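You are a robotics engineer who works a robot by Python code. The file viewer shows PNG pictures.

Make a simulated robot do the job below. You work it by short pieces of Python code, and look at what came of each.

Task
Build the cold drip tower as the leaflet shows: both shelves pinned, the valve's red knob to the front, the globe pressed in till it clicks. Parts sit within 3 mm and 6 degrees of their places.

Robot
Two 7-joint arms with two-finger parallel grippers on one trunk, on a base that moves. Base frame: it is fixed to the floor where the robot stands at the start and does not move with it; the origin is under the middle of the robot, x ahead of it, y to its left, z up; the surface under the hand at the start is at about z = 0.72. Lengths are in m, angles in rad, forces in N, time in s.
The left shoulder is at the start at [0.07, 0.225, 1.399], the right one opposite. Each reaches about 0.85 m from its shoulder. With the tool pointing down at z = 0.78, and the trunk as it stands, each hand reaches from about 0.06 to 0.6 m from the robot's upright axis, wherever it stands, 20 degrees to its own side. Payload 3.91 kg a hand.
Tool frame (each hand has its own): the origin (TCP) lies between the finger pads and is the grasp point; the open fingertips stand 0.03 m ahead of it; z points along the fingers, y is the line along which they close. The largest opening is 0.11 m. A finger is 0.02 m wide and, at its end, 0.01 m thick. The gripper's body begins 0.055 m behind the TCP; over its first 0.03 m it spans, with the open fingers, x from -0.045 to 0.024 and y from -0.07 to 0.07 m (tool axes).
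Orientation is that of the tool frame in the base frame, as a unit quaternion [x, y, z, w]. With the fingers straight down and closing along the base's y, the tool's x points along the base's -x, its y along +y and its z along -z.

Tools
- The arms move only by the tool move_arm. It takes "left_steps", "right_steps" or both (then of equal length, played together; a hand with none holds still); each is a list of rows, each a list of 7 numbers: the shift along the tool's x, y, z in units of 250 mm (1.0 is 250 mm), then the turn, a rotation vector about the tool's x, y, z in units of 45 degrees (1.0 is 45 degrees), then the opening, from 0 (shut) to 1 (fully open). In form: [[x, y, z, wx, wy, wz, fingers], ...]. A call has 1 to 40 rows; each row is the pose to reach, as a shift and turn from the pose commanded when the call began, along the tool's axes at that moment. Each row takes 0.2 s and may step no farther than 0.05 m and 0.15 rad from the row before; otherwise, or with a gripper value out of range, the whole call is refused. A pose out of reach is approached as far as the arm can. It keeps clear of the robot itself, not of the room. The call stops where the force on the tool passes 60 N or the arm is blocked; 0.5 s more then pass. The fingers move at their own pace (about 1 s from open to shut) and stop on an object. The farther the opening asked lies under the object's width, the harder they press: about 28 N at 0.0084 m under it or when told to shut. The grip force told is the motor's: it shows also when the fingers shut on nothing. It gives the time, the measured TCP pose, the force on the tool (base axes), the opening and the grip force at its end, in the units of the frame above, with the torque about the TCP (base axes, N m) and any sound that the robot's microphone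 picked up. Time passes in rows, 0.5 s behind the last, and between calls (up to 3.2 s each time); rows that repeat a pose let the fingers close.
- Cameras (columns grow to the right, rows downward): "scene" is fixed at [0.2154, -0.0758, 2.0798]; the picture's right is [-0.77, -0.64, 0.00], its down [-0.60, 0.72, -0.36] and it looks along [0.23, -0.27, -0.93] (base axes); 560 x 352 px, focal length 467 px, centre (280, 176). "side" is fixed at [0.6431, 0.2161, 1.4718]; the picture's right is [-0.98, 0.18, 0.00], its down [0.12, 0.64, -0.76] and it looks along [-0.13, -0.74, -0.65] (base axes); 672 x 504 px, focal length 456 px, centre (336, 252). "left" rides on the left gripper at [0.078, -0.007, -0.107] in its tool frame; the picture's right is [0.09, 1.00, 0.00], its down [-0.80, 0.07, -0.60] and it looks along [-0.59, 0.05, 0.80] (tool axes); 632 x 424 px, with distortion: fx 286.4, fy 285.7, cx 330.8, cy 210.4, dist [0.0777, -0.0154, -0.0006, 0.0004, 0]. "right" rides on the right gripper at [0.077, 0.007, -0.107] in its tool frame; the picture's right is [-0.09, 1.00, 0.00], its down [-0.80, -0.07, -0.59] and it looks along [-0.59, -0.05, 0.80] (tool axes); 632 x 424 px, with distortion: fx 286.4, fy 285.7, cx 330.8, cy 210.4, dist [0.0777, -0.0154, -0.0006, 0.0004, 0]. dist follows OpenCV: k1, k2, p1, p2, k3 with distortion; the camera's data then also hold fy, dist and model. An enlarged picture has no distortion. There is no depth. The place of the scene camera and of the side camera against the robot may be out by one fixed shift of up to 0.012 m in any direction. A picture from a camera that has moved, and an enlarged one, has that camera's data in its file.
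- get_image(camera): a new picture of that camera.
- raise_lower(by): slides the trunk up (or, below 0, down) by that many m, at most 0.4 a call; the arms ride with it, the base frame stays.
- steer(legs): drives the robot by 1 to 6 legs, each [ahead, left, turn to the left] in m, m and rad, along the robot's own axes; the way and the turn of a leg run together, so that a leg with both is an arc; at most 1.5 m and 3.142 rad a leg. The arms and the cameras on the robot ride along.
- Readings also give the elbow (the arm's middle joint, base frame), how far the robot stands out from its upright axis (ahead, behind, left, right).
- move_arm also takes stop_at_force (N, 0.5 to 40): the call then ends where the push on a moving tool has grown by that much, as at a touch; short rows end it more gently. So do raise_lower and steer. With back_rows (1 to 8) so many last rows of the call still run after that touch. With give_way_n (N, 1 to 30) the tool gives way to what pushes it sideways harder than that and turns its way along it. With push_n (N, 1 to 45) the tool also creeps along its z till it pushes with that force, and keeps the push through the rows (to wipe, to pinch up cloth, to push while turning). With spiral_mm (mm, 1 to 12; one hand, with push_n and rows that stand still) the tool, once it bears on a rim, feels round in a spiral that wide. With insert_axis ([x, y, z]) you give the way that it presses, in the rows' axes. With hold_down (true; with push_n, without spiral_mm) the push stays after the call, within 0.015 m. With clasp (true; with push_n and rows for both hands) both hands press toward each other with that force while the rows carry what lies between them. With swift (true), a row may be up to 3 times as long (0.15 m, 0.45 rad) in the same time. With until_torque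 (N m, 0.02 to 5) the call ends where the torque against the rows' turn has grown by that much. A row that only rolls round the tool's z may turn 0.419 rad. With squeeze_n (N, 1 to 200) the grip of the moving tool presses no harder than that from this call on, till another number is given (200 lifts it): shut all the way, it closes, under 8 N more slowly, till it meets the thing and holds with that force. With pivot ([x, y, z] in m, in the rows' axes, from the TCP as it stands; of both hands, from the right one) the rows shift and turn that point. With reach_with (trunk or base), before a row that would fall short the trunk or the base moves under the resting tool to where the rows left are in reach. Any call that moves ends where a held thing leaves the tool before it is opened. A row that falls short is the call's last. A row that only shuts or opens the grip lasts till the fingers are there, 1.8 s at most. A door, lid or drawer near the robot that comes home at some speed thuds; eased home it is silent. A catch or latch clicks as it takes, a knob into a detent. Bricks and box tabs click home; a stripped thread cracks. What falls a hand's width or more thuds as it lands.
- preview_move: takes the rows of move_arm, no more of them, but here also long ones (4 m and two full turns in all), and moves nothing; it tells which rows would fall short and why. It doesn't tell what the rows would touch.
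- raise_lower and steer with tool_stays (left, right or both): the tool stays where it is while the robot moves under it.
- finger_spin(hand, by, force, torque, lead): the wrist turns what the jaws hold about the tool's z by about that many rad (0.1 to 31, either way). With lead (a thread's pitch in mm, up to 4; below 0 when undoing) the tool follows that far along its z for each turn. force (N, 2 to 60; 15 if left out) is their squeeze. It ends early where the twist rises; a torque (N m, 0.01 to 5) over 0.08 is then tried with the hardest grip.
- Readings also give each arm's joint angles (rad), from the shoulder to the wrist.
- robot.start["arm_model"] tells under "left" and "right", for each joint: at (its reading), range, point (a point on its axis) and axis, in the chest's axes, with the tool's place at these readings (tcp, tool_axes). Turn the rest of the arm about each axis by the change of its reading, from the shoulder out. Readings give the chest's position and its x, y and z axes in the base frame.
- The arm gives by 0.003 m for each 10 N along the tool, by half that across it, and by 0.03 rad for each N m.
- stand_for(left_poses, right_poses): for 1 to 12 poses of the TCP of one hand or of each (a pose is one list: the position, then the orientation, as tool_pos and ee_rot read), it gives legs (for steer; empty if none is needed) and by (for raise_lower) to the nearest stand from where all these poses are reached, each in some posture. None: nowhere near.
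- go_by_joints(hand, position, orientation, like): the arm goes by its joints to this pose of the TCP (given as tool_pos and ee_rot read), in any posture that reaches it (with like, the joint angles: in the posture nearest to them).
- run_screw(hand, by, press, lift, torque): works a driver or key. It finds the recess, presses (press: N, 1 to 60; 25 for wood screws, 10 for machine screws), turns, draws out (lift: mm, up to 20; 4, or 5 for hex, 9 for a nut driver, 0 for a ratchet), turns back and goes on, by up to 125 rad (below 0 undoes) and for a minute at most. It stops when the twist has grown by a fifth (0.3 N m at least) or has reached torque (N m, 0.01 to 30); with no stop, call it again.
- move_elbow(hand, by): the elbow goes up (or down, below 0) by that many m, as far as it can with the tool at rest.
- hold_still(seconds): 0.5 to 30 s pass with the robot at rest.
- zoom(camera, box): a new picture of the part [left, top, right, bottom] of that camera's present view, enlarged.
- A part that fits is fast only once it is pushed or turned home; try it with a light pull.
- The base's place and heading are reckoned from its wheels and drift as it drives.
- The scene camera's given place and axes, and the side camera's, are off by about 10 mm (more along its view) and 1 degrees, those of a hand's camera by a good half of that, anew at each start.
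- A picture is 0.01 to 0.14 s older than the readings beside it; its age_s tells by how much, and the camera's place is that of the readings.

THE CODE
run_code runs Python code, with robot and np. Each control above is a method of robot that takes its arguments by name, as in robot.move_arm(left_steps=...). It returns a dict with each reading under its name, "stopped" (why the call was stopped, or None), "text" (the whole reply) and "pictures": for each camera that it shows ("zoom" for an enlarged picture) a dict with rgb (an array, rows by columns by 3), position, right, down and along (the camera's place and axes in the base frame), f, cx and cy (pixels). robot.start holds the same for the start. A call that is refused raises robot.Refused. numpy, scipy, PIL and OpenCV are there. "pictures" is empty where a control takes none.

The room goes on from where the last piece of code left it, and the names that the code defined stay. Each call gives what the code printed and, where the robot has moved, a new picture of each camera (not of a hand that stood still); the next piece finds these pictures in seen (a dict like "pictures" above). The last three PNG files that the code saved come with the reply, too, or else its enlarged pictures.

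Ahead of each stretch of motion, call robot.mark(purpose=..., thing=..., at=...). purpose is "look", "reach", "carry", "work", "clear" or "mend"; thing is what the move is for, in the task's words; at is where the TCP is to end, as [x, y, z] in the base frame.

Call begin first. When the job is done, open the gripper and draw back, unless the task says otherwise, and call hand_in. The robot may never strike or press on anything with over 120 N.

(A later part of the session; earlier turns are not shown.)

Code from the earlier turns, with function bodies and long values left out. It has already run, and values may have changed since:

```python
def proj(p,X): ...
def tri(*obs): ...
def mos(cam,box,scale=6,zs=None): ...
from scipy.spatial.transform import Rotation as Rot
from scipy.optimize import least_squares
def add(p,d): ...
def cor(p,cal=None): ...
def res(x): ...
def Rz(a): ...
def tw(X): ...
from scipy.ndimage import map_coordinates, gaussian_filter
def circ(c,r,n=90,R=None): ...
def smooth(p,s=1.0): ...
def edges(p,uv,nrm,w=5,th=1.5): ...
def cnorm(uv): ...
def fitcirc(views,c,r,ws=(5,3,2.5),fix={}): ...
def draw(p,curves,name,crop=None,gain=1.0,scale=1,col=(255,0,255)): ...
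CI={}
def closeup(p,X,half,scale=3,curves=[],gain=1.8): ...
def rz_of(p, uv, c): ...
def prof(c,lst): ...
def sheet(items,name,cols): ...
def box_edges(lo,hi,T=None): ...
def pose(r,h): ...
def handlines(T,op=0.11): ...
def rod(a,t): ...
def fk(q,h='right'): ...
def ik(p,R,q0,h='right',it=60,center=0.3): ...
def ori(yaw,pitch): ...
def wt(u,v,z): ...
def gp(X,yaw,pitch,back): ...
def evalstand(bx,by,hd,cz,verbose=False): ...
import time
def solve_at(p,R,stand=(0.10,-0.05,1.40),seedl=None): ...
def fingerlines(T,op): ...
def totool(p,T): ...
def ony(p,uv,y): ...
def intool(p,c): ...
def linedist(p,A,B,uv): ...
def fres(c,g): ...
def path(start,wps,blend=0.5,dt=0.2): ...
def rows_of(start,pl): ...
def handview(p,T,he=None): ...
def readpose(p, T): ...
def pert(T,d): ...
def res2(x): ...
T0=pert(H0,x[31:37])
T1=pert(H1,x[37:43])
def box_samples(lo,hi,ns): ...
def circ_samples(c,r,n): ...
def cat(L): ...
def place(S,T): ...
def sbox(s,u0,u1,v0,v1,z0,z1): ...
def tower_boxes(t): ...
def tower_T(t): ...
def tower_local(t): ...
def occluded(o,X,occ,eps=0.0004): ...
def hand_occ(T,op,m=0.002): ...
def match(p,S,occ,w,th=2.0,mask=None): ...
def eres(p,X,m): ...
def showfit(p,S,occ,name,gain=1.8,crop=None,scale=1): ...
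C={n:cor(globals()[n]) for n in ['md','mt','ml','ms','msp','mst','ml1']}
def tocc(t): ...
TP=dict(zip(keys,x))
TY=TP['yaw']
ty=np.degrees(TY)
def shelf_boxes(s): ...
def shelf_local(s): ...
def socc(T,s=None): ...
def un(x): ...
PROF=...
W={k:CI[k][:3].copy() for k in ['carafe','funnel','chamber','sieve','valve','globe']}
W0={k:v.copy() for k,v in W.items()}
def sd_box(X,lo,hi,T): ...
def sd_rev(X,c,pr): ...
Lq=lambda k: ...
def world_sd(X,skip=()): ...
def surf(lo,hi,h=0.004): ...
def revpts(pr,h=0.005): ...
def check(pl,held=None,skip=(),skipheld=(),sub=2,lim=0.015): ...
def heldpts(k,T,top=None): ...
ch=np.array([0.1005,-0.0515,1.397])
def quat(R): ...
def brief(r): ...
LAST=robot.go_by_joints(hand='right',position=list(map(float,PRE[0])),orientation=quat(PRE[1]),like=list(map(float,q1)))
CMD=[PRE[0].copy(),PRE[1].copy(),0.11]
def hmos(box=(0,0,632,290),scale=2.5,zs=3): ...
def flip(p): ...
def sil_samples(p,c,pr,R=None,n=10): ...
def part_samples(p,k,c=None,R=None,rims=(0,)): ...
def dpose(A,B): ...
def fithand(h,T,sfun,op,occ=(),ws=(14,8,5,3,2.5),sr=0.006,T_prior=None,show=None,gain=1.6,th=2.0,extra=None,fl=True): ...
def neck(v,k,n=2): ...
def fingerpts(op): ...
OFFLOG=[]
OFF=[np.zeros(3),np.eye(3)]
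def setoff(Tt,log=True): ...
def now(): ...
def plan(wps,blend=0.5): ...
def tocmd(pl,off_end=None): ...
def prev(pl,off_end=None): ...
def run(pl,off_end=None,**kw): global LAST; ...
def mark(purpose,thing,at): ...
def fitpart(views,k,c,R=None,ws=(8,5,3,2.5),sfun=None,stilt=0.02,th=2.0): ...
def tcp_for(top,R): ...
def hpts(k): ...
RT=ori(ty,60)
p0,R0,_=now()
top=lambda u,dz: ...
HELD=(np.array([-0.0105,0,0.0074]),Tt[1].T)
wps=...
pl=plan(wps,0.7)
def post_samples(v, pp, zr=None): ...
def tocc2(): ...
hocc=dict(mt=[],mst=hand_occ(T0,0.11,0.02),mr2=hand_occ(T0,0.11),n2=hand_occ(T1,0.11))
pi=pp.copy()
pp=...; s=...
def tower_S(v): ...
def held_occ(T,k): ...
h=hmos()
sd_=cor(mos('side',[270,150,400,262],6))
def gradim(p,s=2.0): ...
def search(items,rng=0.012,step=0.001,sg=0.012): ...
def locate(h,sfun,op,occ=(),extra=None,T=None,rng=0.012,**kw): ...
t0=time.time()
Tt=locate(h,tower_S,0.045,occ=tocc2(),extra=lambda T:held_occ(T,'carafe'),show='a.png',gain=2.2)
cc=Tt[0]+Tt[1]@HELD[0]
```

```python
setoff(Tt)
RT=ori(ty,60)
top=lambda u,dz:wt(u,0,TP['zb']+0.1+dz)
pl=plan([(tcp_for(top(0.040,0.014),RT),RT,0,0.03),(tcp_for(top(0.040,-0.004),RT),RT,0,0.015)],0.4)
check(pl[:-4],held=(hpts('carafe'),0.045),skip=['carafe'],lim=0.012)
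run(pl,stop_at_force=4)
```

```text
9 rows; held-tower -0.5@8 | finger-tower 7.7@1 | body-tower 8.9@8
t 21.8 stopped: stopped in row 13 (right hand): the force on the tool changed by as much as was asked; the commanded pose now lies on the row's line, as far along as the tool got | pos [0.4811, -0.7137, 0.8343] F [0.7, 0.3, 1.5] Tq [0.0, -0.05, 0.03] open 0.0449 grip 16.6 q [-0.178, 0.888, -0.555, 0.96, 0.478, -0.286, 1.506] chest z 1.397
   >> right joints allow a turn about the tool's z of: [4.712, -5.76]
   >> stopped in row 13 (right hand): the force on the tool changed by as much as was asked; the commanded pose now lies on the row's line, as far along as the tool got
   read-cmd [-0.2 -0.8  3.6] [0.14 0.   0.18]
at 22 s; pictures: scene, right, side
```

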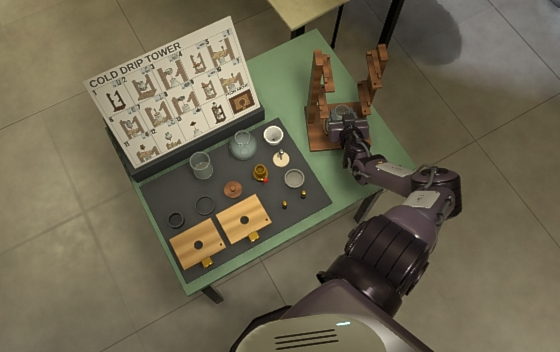

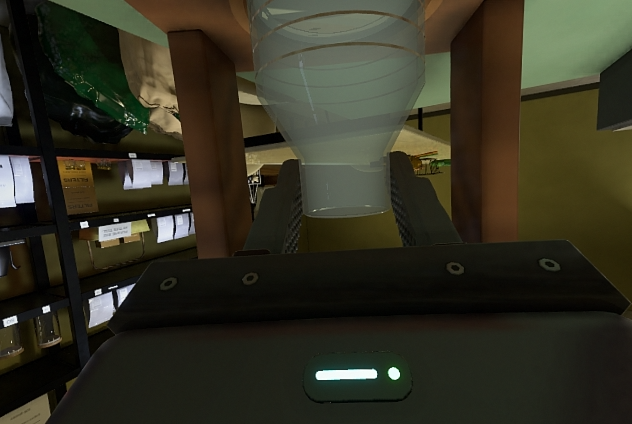

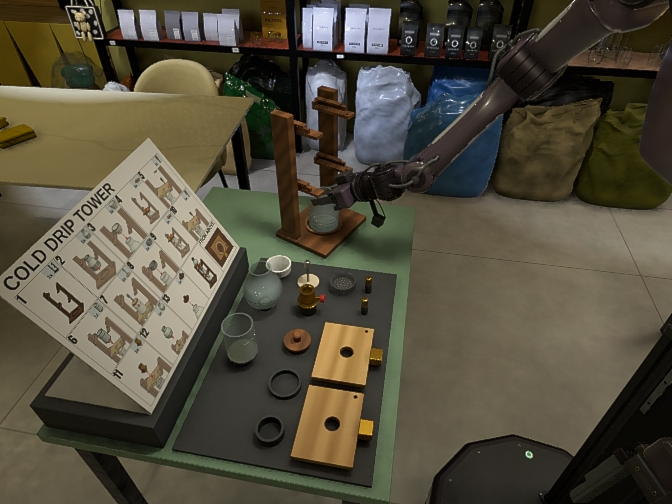

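```python
import re
def run(pl,off_end=None,**kw):
    global LAST
    cl=tocmd(pl,off_end); assert len(cl)<=40,len(cl); c0=(CMD[0].copy(),CMD[1].copy(),CMD[2])
    LAST=robot.move_arm(right_steps=rows_of(CMD,cl),**kw); brief(LAST)
    if off_end is not None: OFF[0],OFF[1]=off_end[0].copy(),off_end[1].copy()
    if LAST['stopped']:
        p,R=pose(LAST,'right'); m=re.search(r'row (\d+)',LAST['stopped']); i=int(m.group(1))-1 if m else len(cl)-1
        al=[c0]+cl; best=None
        for j in range(max(0,i-2),i+1):
            a,b=al[j][0],al[j+1][0]; t=np.clip((p-a)@(b-a)/max((b-a)@(b-a),1e-12),0,1); q=a+t*(b-a)
            if best is None or np.linalg.norm(q-p)<best[0]: best=(np.linalg.norm(q-p),q,al[j+1][1])
        CMD[0],CMD[1],CMD[2]=best[1],best[2],cl[i][2]
    else: CMD[0],CMD[1],CMD[2]=cl[-1]
    print('   read - last row',*dpose(pose(LAST,'right'),(cl[-1][0],cl[-1][1])))
    return LAST
CMD[0]=pl[-1][0]-OFF[0]+[0,0,0.0036]
h=hmos()
Tt=locate(h,tower_S,0.045,occ=tocc2(),extra=lambda T:held_occ(T,'carafe'),rng=0.005); setoff(Tt)
cc=Tt[0]+Tt[1]@HELD[0]; print('carafe top in tower axes',tw(cc))
sd_=cor(mos('side',[270,150,400,262],6))
showfit(sd_,cat([part_samples(sd_,'carafe',cc,Tt[1]@HELD[1],rims=(0,)),tower_S(sd_)]),tocc2(),'b.png',gain=2.2,scale=2,crop=(100,130,600,560))
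W['carafe']=wt(0.0403,0,cc[2])
PROF['funnel']=[(0.0285,0),(0.0268,-0.021),(0.0185,-0.0215),(0.0185,-0.036)]
for yaw in (-35,-42,-48,-55):
  for pit in (30,40):
    G=gp(W['funnel']-[0,0,0.008],yaw,pit,0.020); print(yaw,pit,end=' '); check([(G[0]+[0,0,0.05]-0.02*G[1][:,2],G[1],0.07),(*G,0.07)],lim=0.02,sub=2)
```

```text
fit: n 85 inl 80 med 0.29 | true-cmd [-2.4  3.4  8.4] [0.15 0.07 0.11]
carafe top in tower axes [ 0.0389 -0.0016  0.8481]
-35 30 2 rows; finger-globe 5.8@1 | finger-funnel 6.6@1 | finger-table 14.9@1 | body-globe 15.1@1 | body-filter 16.6@1
-35 40 2 rows; body-filter 4.1@1 | finger-globe 5.7@1 | finger-funnel 6.5@1 | finger-table 14.4@1 | body-globe 14.5@1
-42 30 2 rows; finger-globe 3.4@1 | finger-funnel 6.6@1 | body-globe 8.4@1 | finger-table 14.9@1 | body-filter 16.2@1
-42 40 2 rows; finger-globe 2.6@1 | body-filter 4.1@1 | finger-funnel 6.5@1 | body-globe 6.9@1 | finger-table 14.4@1
-48 30 2 rows; finger-globe 2.3@1 | body-globe 2.4@1 | finger-funnel 6.6@1 | finger-table 14.9@1 | body-filter 15.7@1
-48 40 2 rows; finger-globe 0.1@1 | body-globe 0.2@1 | body-filter 4.1@1 | finger-funnel 6.5@1 | cam-valve 13.6@1 | finger-table 14.4@1 | finger-filter 17.8@1
-55 30 2 rows; body-globe -4.0@1 | finger-globe 0.8@1 | finger-funnel 6.6@1 | finger-table 14.9@1 | body-filter 15.1@1 | cam-valve 18.0@1
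-55 40 2 rows; body-globe -8.2@1 | finger-globe -2.8@1 | cam-valve 3.2@1 | body-filter 4.1@1 | finger-funnel 6.5@1 | finger-filter 12.1@1 | finger-table 14.4@1
at 22 s; pictures: b.png
```

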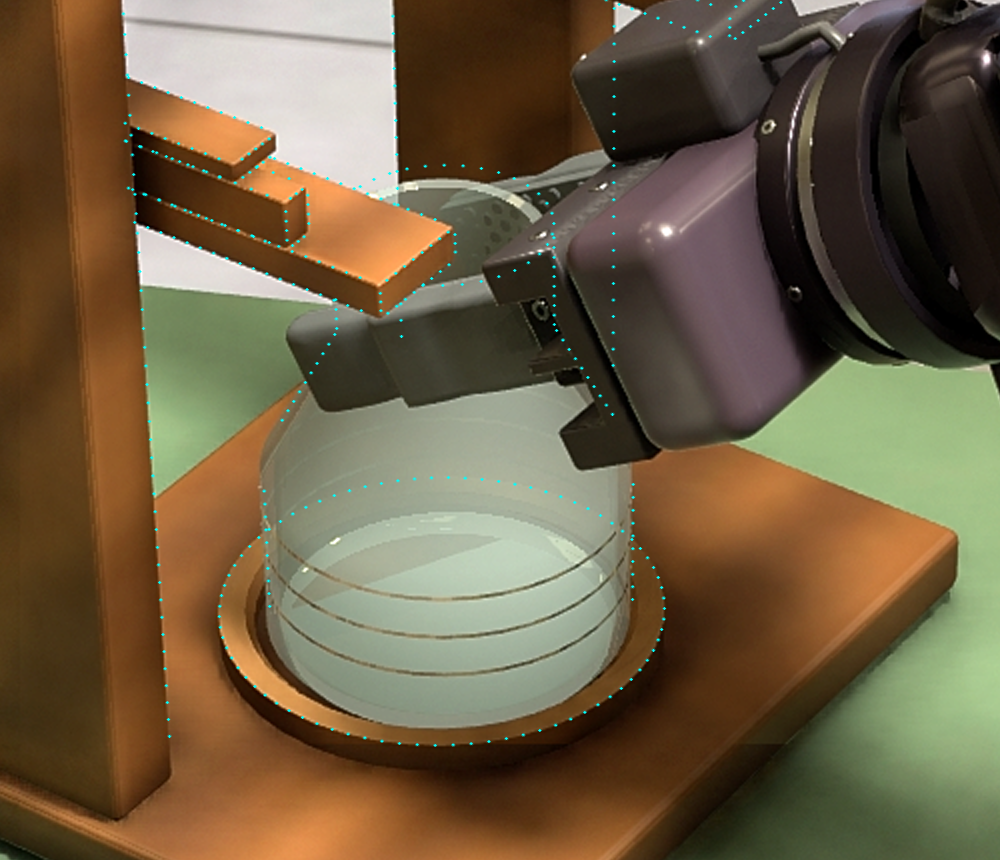

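```python
OFF[0][2]=0.0054; OFFLOG[-1]['off'][2]=0.0054; W['carafe']=wt(0.0395,-0.001,0.845)
OFFLOG.insert(0,dict(p=T1[0],R=T1[1],off=np.array([0.0006,0.0008,-0.0003]),offR=np.eye(3),q=np.array([0.098,2.105,-0.33,2.264,-1.065,0.278,2.218]),ch=ch))
def feat(q):
    x,R,pts,ax=fk(q); J=np.cross(ax,x-pts).T
    L=[(pts[3]-pts[1])/0.3,(pts[4]-pts[3])/0.29,(pts[5]-pts[4])/0.075]
    return np.hstack([J*0.003,np.eye(3)*0.004,R*0.002,np.array(L).T*0.002])
def predoff(p,R,q=None,chz=None):
    c=np.array([0.1005,-0.0515,chz or LAST['chest position'][2]])
    if q is None: q=ik(p-c,R,LAST['right_joint angles'],center=0.1)[0]
    Q=[o['q'] for o in OFFLOG]+[q]; Ps=np.array([o['p'] for o in OFFLOG]+[p]); Rs=[o['R'] for o in OFFLOG]+[R]
    F=np.vstack([feat(a) for a in Q]); n=len(Q); Rv=np.array([r.ravel() for r in Rs])
    D=((Ps[:,None]-Ps[None])**2).sum(-1)/0.25**2+((Rv[:,None]-Rv[None])**2).sum(-1)/2/0.9**2
    K=F@F.T+np.kron(np.exp(-0.5*D)*0.002**2,np.eye(3)); y=np.concatenate([o['off'] for o in OFFLOG]); m=3*(n-1)
    A=np.linalg.solve(K[:m,:m]+np.eye(m)*0.0006**2,K[:m,m:]); sd=np.sqrt(np.diag(K[m:,m:]-K[m:,:m]@A))
    o=A.T@y; print('predicted offset',np.round(o*1000,1),'+-',np.round(sd*1000,1),'q',np.round(q,2)); return o,np.eye(3)
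for yaw in (-20,-10,0,10):
  for pit in (25,30):
    G=gp(W['funnel']-[0,0,0.008],yaw,pit,0.020); print(yaw,pit,end=' '); check([(G[0]+[0,0,0.05]-0.02*G[1][:,2],G[1],0.07),(*G,0.07)],lim=0.02,sub=2)
for pit in (25,30,35):
    G=gp(W['funnel']-[0,0,0.008],0,pit,0.020); hp=heldpts('funnel',G)
    E=gp(wt(0.04,0,0.858),ty,pit,0.02); print(pit,end=' ')
    check([(E[0]+wt(-0.065,0,0.024)-wt(0,0,0),E[1],0.057),(E[0]+[0,0,0.022],E[1],0.057),(E[0],E[1],0.061)],skip=['funnel'],lim=0.03)
```

```text
-20 25 2 rows; finger-funnel 6.6@1 | finger-globe 7.8@1 | finger-table 15.2@1
-20 30 2 rows; finger-funnel 6.6@1 | finger-globe 8.0@1 | finger-table 14.9@1 | body-filter 16.2@1
-10 25 2 rows; finger-funnel 6.6@1 | finger-globe 9.7@1 | finger-table 15.2@1
-10 30 2 rows; finger-funnel 6.6@1 | finger-globe 10.5@1 | finger-table 14.9@1 | body-filter 15.2@1
0 25 2 rows; finger-funnel 6.6@1 | finger-globe 13.9@1 | finger-table 15.2@1 | body-filter 20.0@1
0 30 2 rows; finger-funnel 6.6@1 | finger-globe 14.7@1 | finger-table 14.9@1 | body-filter 15.0@1 | finger-filter 18.4@1
10 25 2 rows; body-tower 5.4@0 | finger-funnel 6.6@1 | finger-table 15.2@1 | finger-filter 16.9@1 | finger-globe 18.9@0.5 | body-filter 19.9@1
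10 30 2 rows; body-tower 4.8@0 | finger-funnel 6.6@1 | finger-filter 12.0@1 | finger-table 14.9@1 | body-filter 15.0@1 | finger-globe 19.4@0.5
25 3 rows; finger-tower 2.6@2 | finger-carafe 7.0@2 | body-tower 7.9@2
30 3 rows; finger-tower 2.6@2 | finger-carafe 7.0@2 | body-tower 18.5@2
35 3 rows; finger-tower 2.6@2 | finger-carafe 7.0@2 | body-tower 27.4@2
at 22 s; pictures: none, as the robot has not moved
```

```python
G=gp(W['funnel']-[0,0,0.008],-3,30,0.020); PRE=(G[0]+[0,0,0.035]-0.02*G[1][:,2],G[1])
p0,R0,_=now(); ub=Rz(TY)[:,0]
pl0=[(p0,R0,0.058)]
pl1=path((p0,R0,0.058),[(p0-0.06*ub+[0,0,0.012],R0,0.062,0.10),([0.45,-0.575,0.885],ori(-25,45),0.07,0.18),([0.55,-0.55,0.875],ori(-6,32),0.07,0.18),(PRE[0],PRE[1],0.07,0.12)],0.6)
check(pl0+pl1,lim=0.025)
oe=predoff(*PRE); prev(pl0+pl1,oe)
```

```text
17 rows; finger-carafe 5.5@1 | body-tower 9.4@0 | finger-tower 12.2@0 | finger-globe 20.8@16
predicted offset [-1.9  0.6  4.4] +- [2.  1.9 1.8] q [ 0.29  0.94 -0.73  0.99 -0.44 -0.13  1.16]
every row is in reach
at 22 s; pictures: scene, side
```

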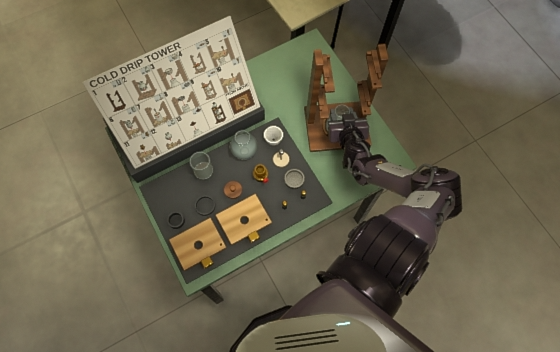

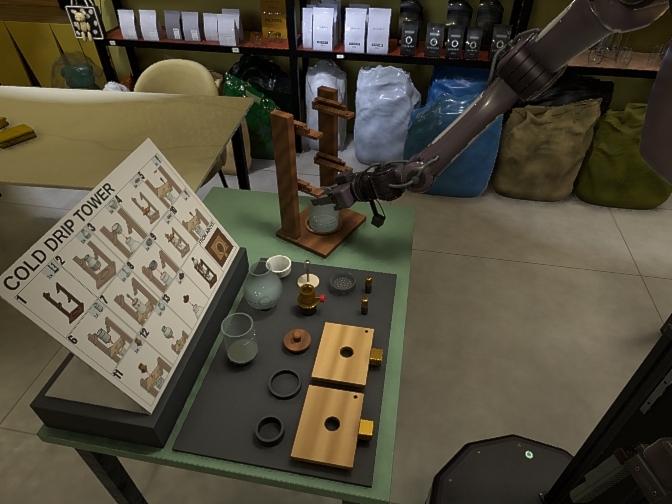

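```python
pb=p0-0.055*ub+[0,0,0.012]
mark('clear','carafe',pb)
run([(p0,R0,0.058)]+path((p0,R0,0.058),[(pb,R0,0.060,0.10)],0.3))
pl=plan([([0.45,-0.575,0.885],ori(-25,45),0.07,0.18),([0.55,-0.55,0.875],ori(-6,32),0.07,0.18),(PRE[0],PRE[1],0.07,0.12)],0.6)
mark('reach','funnel',G[0])
run(pl,oe)
h=hmos()
def mat_S(v,ks=None):
    L=[part_samples(v,k) for k in (ks or ['funnel','filter','valve','sieve','lid']) if np.linalg.norm(W[k]-W0[k])<0.005]
    if np.linalg.norm(W['filter']-W0['filter'])<0.005: L.append(circ_samples(CI['fdisc'][:3],CI['fdisc'][3],48))
    return cat(L)
Tt=locate(h,lambda v:cat([mat_S(v,['funnel']),circ_samples(W['funnel'],0.0285,60),circ_samples(W['funnel'],0.0255,60)]),0.07,show='a.png')
```

```text
t 24.2 stopped: None | pos [0.4417, -0.6749, 0.8449] F [0.4, 0.8, -0.2] Tq [-0.01, 0.01, 0.01] open 0.0646 grip 0.1 q [-0.386, 0.951, -0.529, 1.204, 0.611, -0.403, 1.497] chest z 1.397
   >> right joints allow a turn about the tool's z of: [4.538, -5.411]
   read - last row [-0.8 -0.9 -1.4] [0.05 0.04 0.13]
t 27.4 stopped: None | pos [0.6018, -0.5565, 0.8278] F [0.0, 0.0, -0.2] Tq [0.03, 0.0, 0.0] open 0.0691 grip 0.0 q [0.239, 0.92, -0.627, 1.0, -0.459, -0.15, 1.096] chest z 1.3969
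   >> right joints allow a turn about the tool's z of: [5.934, -5.061]
   read - last row [0.4 1.1 1. ] [-0.15 -0.04 -0.01]
fit: n 182 inl 176 med 0.24 | true-cmd [-2.7  1.8  6.3] [-0.04  0.06 -0.02]
at 27 s; pictures: scene, right, side, a.png
```

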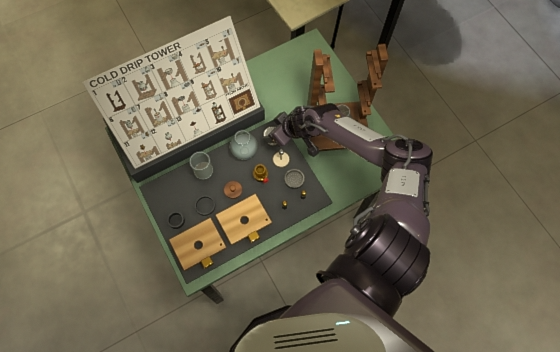

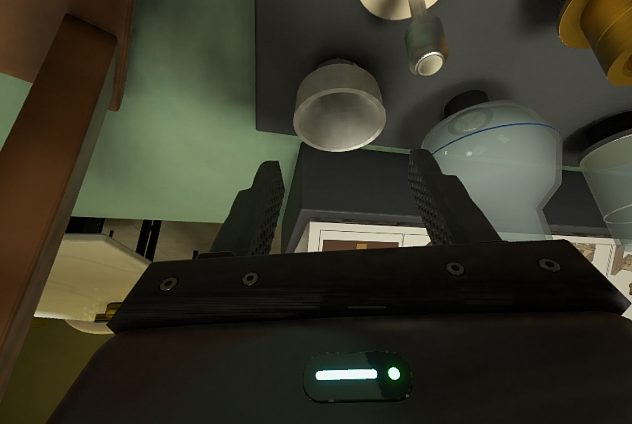

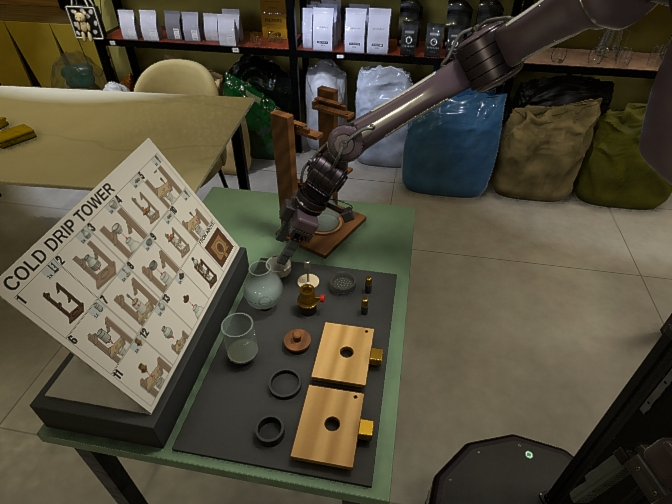

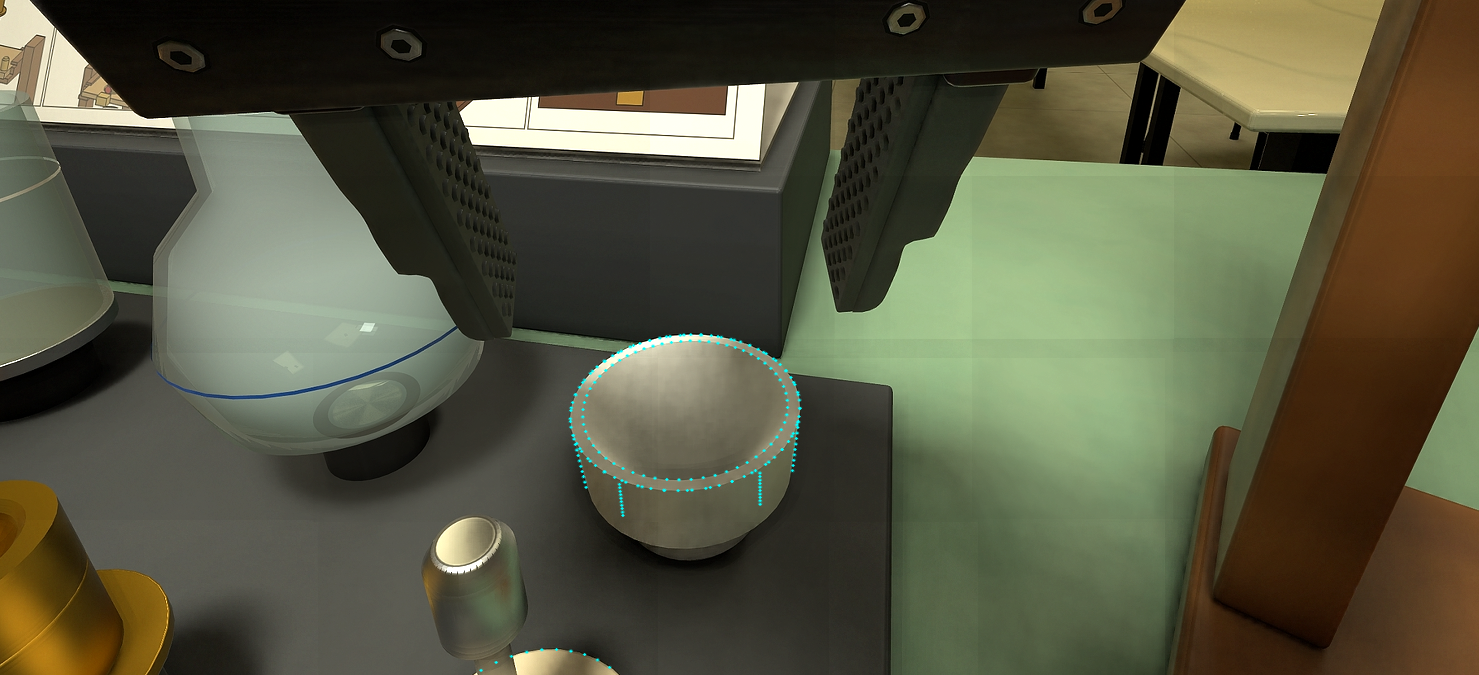

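```python
_path=path
def path(start,wps,blend=0.5,dt=0.2):
    out=_path(start,wps,blend,dt)
    # openings change in whole steps only (small changes go by way of a wider one)
    lv=[start[2]]
    for w in wps:
        if w[2] is not None and abs(w[2]-lv[-1])>1e-9: lv.append(w[2])
    res=[]; j=0
    for p,R,o in out:
        while j+1<len(lv) and (o-lv[j])/(lv[j+1]-lv[j])>0.3: j+=1
        res.append((p,R,lv[j]))
    return res
setoff(Tt)
G=gp(W['funnel']-[0,0,0.010],-3,30,0.020)
pl=plan([(G[0]+[-0.004,0,0.022],G[1],None,0.07),(G[0],G[1],None,0.05)],0.4); check(pl)
run(pl+[(G[0],G[1],0.0)],squeeze_n=18)
h=hmos()
```

```text
7 rows; finger-funnel 6.4@3 | finger-globe 12.5@4 | finger-table 12.9@6 | body-filter 13.0@6
t 30.1 stopped: None | pos [0.6122, -0.559, 0.7698] F [-0.5, 0.5, 0.1] Tq [0.0, -0.02, 0.02] open 0.0569 grip 15.0 q [0.428, 0.696, -0.716, 0.546, -0.417, 0.002, 0.92] chest z 1.3969
   >> right joints allow a turn about the tool's z of: [5.76, -5.411]
   read - last row [-0.1  0.3 -0.8] [ 0.08  0.26 -0.07]
at 30 s; pictures: scene, right, side, 263_zoom.png, 264_zoom.png, 265_zoom.png
```

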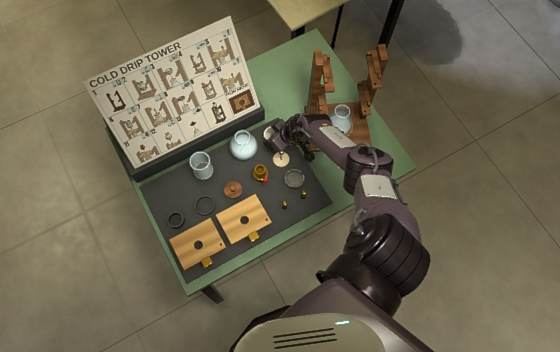

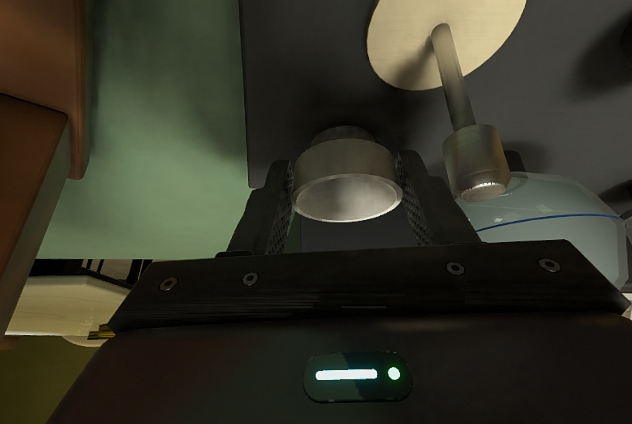

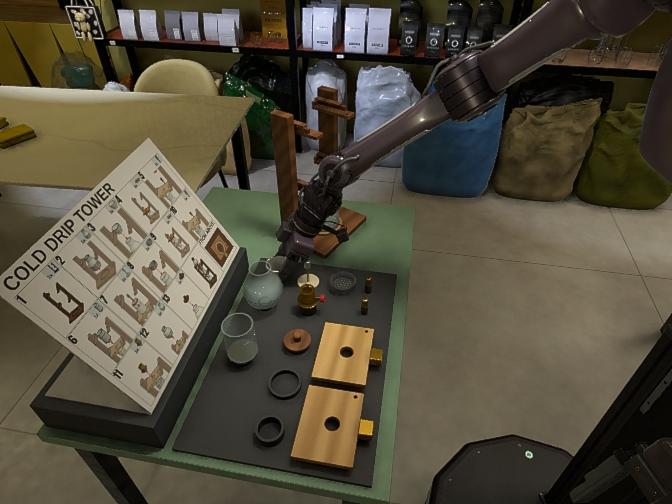

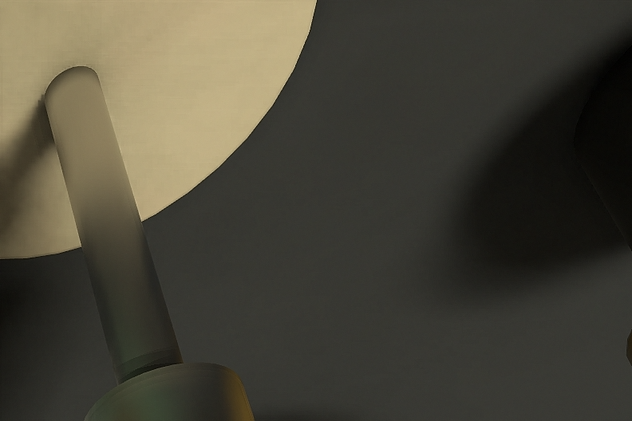

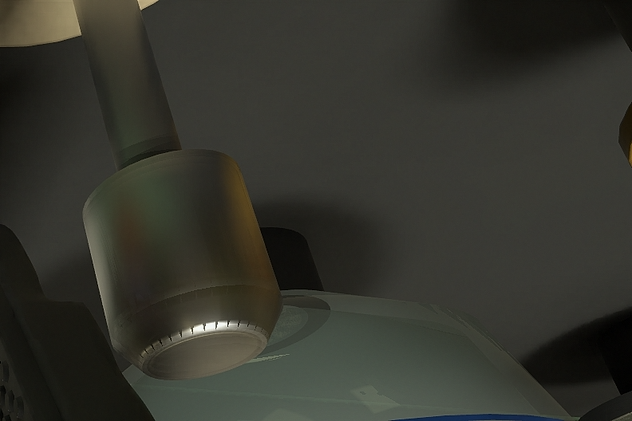

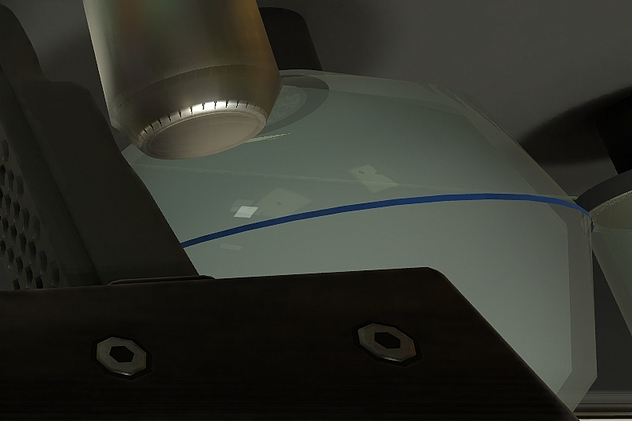

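```python
Tt=locate(h,lambda v:cat([circ_samples(CI['fdisc'][:3],CI['fdisc'][3],90),sil_samples(v,W['filter'],PROF['filter'][:2]),post_samples(v,pp)]),0.057,rng=0.004); setoff(Tt)
v=flip(handview(h,Tt))
fs=lambda v,c,R:cat([place(circ_samples([0,0,0],r,60),(c,R)) for r in(0.0285,0.0255)])
cc,Rc=fitpart([(v,hand_occ(Tt,0.057,0))],'funnel',W['funnel'],sfun=fs,stilt=0.005)
showfit(v,cat([part_samples(v,'funnel',cc,Rc,rims=range(4)),part_samples(v,'filter',rims=range(6))]),[],'a.png',gain=1.8,crop=(300,50,1000,675),scale=1.6)
HELD=(Tt[1].T@(cc-Tt[0]),Tt[1].T@Rc); print(HELD[0])
sc_=cor(mos('scene',[305,80,385,150],6))
x,e=fitcirc([sc_],W['carafe'],0.0226,fix={2:0.845,3:0.0226}); print('carafe from scene',tw(x[:3]),e)
draw(sc_,[circ(x[:3],x[3]),circ(wt(0.0403,0,TP['zr']),0.048)],'b.png',scale=2)
RT=ori(ty,30); p0,R0,_=now()
top=lambda u,dz:wt(u,-0.0005,0.866+dz)
wps=[(p0+[0,0,0.06],R0,None,0.10),(tcp_for([0.575,-0.545,0.875],ori(-8,30)),ori(-8,30),None,0.18),(tcp_for([0.47,-0.56,0.89],ori(-28,30)),ori(-28,30),None,0.18),(tcp_for(top(-0.085,0.026),RT),RT,None,0.16),(tcp_for(top(-0.025,0.026),RT),RT,None,0.09)]
pl=plan(wps,0.6); check(pl,held=(hpts('funnel'),0.057),skip=['funnel'],lim=0.025); oe=predoff(*pl[-1][:2])
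```

```text
fit: n 81 inl 77 med 0.25 | true-cmd [-4.2  1.1  4.9] [ 0.13  0.18 -0.2 ]
part funnel n 115 inl 112 shift mm [-0.1 -0.7  0.3] tilt deg [ 0.1  -0.03]
[-0.007   0.0001  0.0105]
carafe from scene [ 0.0389 -0.0016  0.845 ] 0.15680559518380627
18 rows; held-table 4.2@0 | finger-table 14.8@0 | body-filter 15.3@0 | finger-tower 16.2@17 | finger-globe 18.1@2 | finger-filter 19.1@0
predicted offset [-0.   4.   4.2] +- [1.4 1.4 1.3] q [-0.69  1.4  -0.14  1.51 -0.28 -0.38  2.1 ]
at 30 s; pictures: a.png, b.png
```

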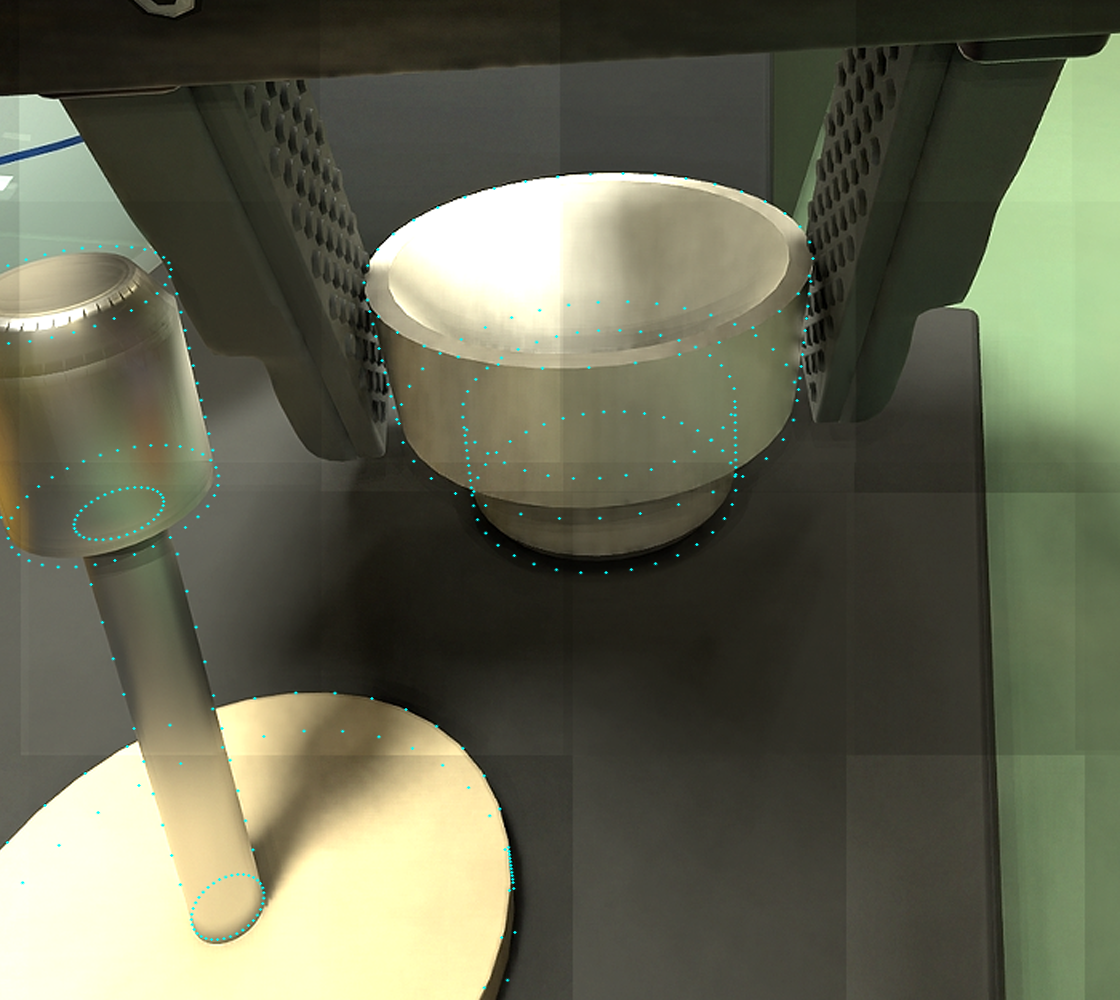

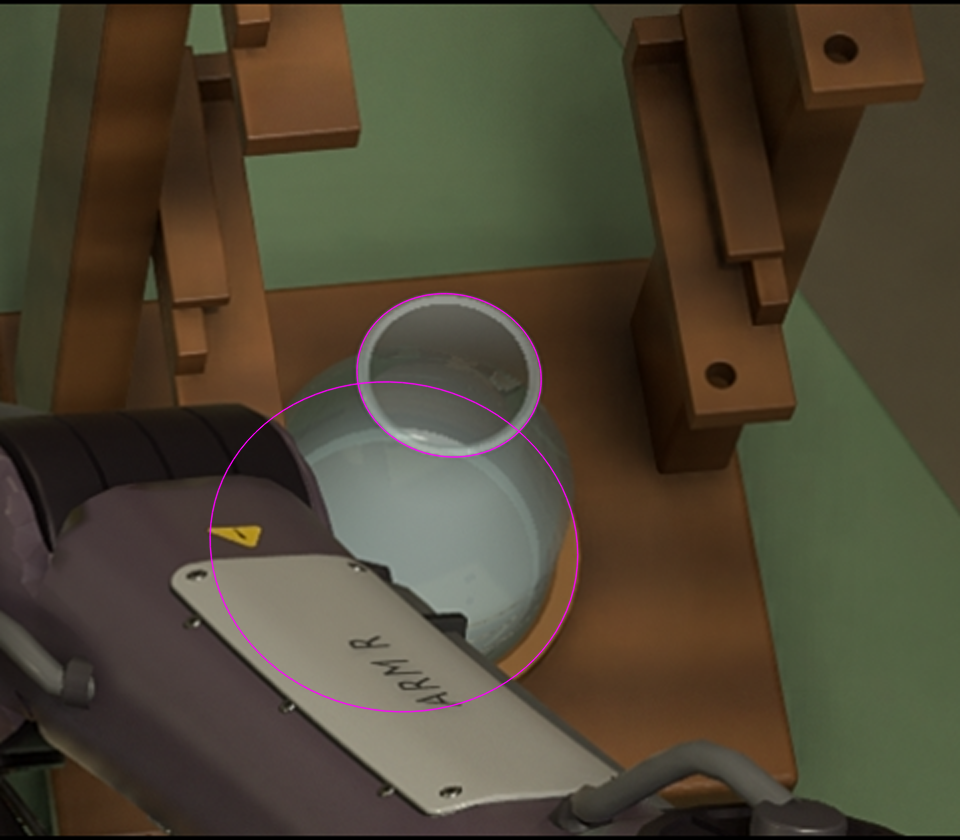

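```python
PROF['funnel']=[(0.0285,0),(0.0265,-0.020),(0.018,-0.0205),(0.018,-0.036)]
PROF['filter']=[(0.0068,0),(0.0068,-0.016),(0.003,-0.0165),(0.003,-0.060),(0.0244,-0.0605),(0.0244,-0.066)]
W['carafe']=wt(0.0389,-0.0016,0.845)
mark('carry','funnel',tcp_for(top(0.04,0),RT))
run(pl,oe)
h=hmos()
Tt=locate(h,tower_S,0.057,occ=tocc2(),extra=lambda T:held_occ(T,'funnel'),show='a.png',gain=2.2)
print('funnel top in tower axes',tw(Tt[0]+Tt[1]@HELD[0]))
```

```text
t 33.9 stopped: None | pos [0.4348, -0.668, 0.8938] F [-0.2, 0.8, -0.4] Tq [0.01, 0.01, 0.02] open 0.0569 grip 15.9 q [-0.555, 1.491, -0.394, 1.518, -0.202, -0.361, 2.204] chest z 1.3965
   >> right joints allow a turn about the tool's z of: [5.76, -5.236]
   read - last row [ 0.1 -0.2  0.4] [-0.09  0.04 -0.02]
fit: n 128 inl 126 med 0.24 | true-cmd [-1.7  3.   3.5] [ 0.    0.1  -0.06]
funnel top in tower axes [-0.0255 -0.0025  0.8913]
at 34 s; pictures: scene, right, side, a.png
```

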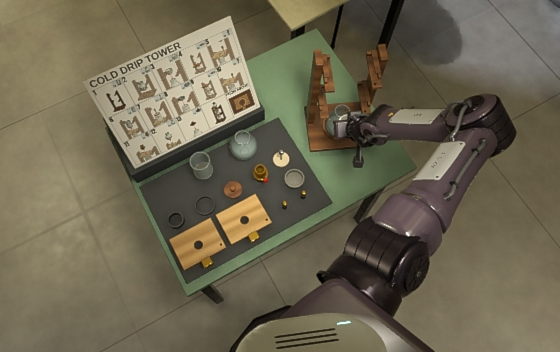

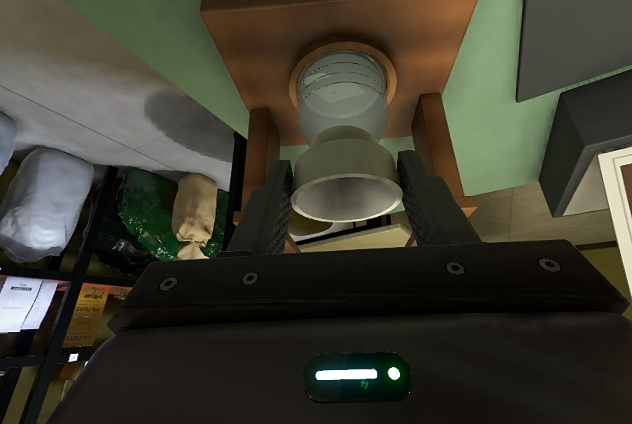

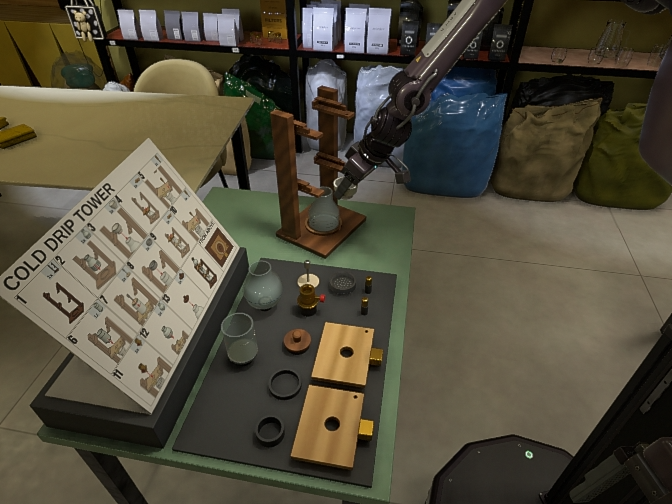

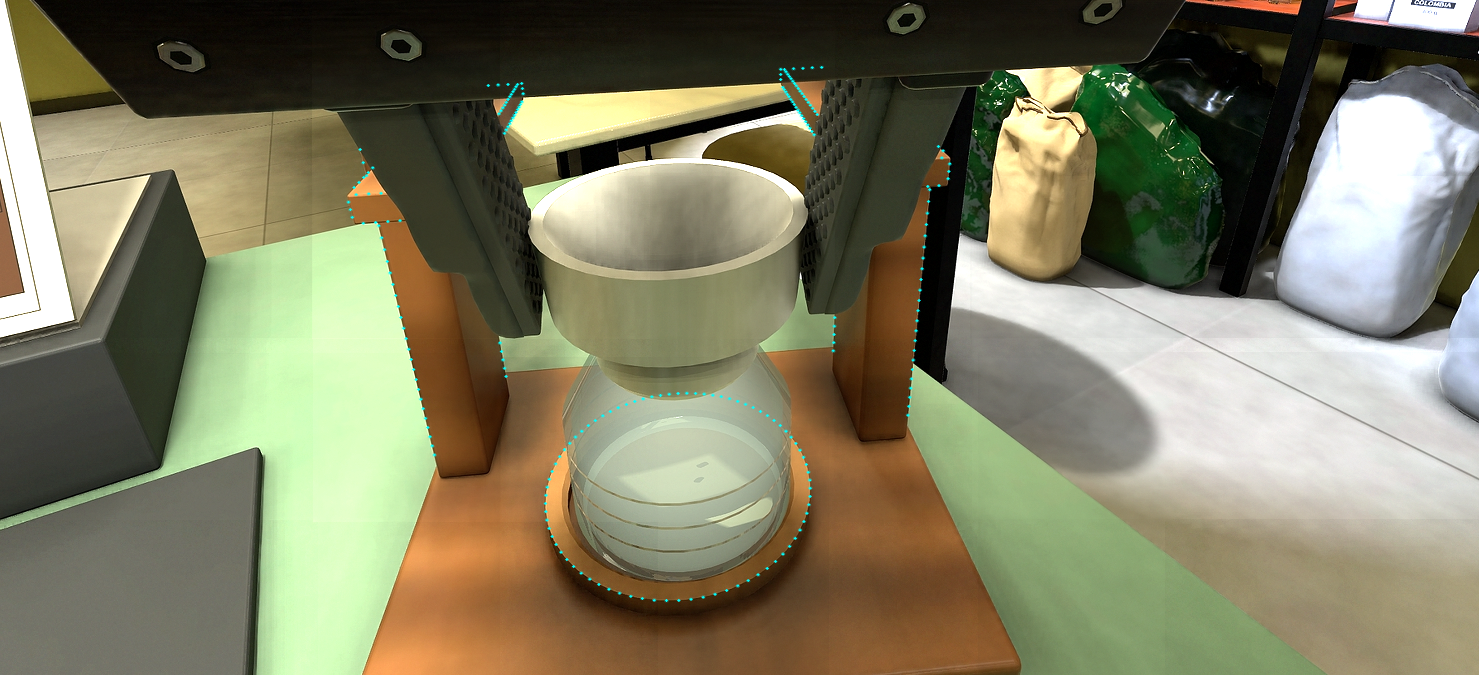

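```python
setoff(Tt)
sd_=cor(mos('side',[285,160,370,245],6))
x,e=fitcirc([sc_,sd_],W['carafe'],0.0226,fix={3:0.0226},ws=(4,3,2)); print('carafe rim',tw(x[:3]),e)
hz=mos('right',[270,20,420,230],5,zs=5); v=flip(handview(hz,Tt))
a=showfit(v,cat([part_samples(v,'carafe',x[:3],rims=(3,)),part_samples(v,'funnel',Tt[0]+Tt[1]@HELD[0],Tt[1]@HELD[1],rims=(0,3)),circ_samples(wt(0.0403,0,TP['zr']),0.048,60)]),[],None,gain=2.2)
b=showfit(sd_,cat([part_samples(sd_,'carafe',x[:3]),part_samples(sd_,'funnel',Tt[0]+Tt[1]@HELD[0],Tt[1]@HELD[1],rims=(0,3)),circ_samples(wt(0.0403,0,TP['zr']),0.048,60)]),[],None,gain=2.2,scale=2)
sheet([a,b],'a.png',2)
```

```text
carafe rim [ 0.0394 -0.0018  0.8442] 0.2461790284320306
at 34 s; pictures: none, as the robot has not moved
```

View /workdir/runs/start0/a.png

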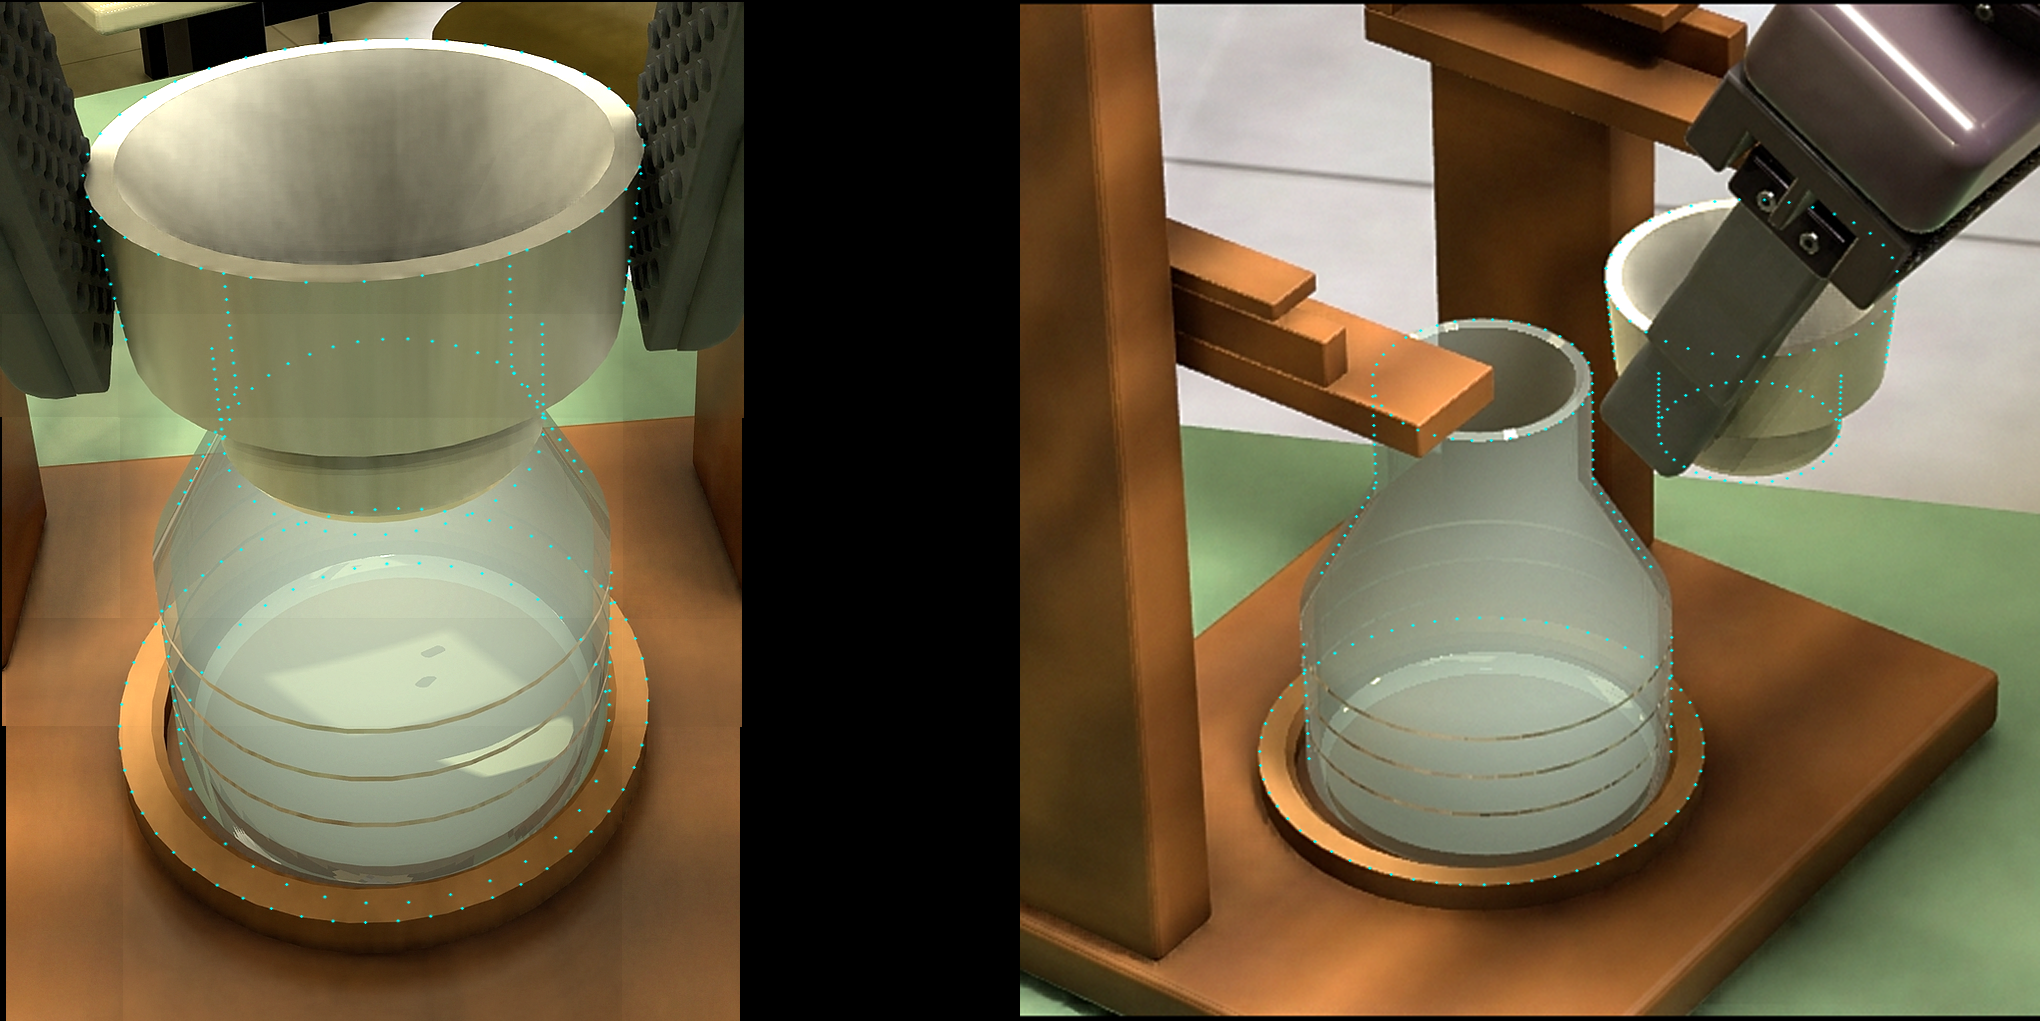

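```python
W['carafe']=x[:3].copy()
top=lambda u,dz:wt(u,-0.0005,0.8645+dz)
pl=plan([(tcp_for(top(0.0,0.025),RT),RT,None,0.06),(tcp_for(top(0.0398,0.022),RT),RT,None,0.06)],0.4)
check(pl,held=(hpts('funnel'),0.057),skip=['funnel']); oe=predoff(*pl[-1][:2]); oe=(oe[0]-predoff(*now()[:2])[0]+OFF[0],OFF[1])
run(pl,oe)
h=hmos()
carS=lambda v:part_samples(v,'carafe',rims=())
Tt=locate(h,lambda v:cat([tower_S(v),carS(v)]),0.057,occ=tocc2(),extra=lambda T:held_occ(T,'funnel'),rng=0.004,show='a.png',gain=2.2)
cc=Tt[0]+Tt[1]@HELD[0]; print('funnel top in tower axes',tw(cc))
sd_=cor(mos('side',[285,160,370,245],6))
showfit(sd_,part_samples(sd_,'funnel',cc,Tt[1]@HELD[1],rims=(0,3)),[],'b.png',gain=2.2,scale=2);
```

```text
8 rows; finger-tower 4.0@2.5 | held-carafe 6.2@7
predicted offset [-2.   3.   4.3] +- [0.8 0.7 0.8] q [-0.24  1.22 -0.29  1.22 -0.44 -0.32  1.85]
predicted offset [-1.6  3.   3.7] +- [0.6 0.6 0.5] q [-0.43  1.49 -0.51  1.52 -0.22 -0.36  2.21]
t 35.8 stopped: None | pos [0.4827, -0.7117, 0.8882] F [0.0, 0.1, -0.1] Tq [0.02, 0.01, -0.01] open 0.0569 grip 16.2 q [-0.225, 1.262, -0.379, 1.227, -0.405, -0.298, 1.908] chest z 1.3965
   >> right joints allow a turn about the tool's z of: [5.585, -5.236]
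   read - last row [0.  0.8 0.3] [-0.04  0.03  0.11]
fit: n 314 inl 256 med 0.44 | true-cmd [-2.9  3.8  2.9] [-0.06  0.23 -0.03]
funnel top in tower axes [ 0.0387 -0.0004  0.8851]
at 36 s; pictures: scene, right, side, a.png, b.png
```

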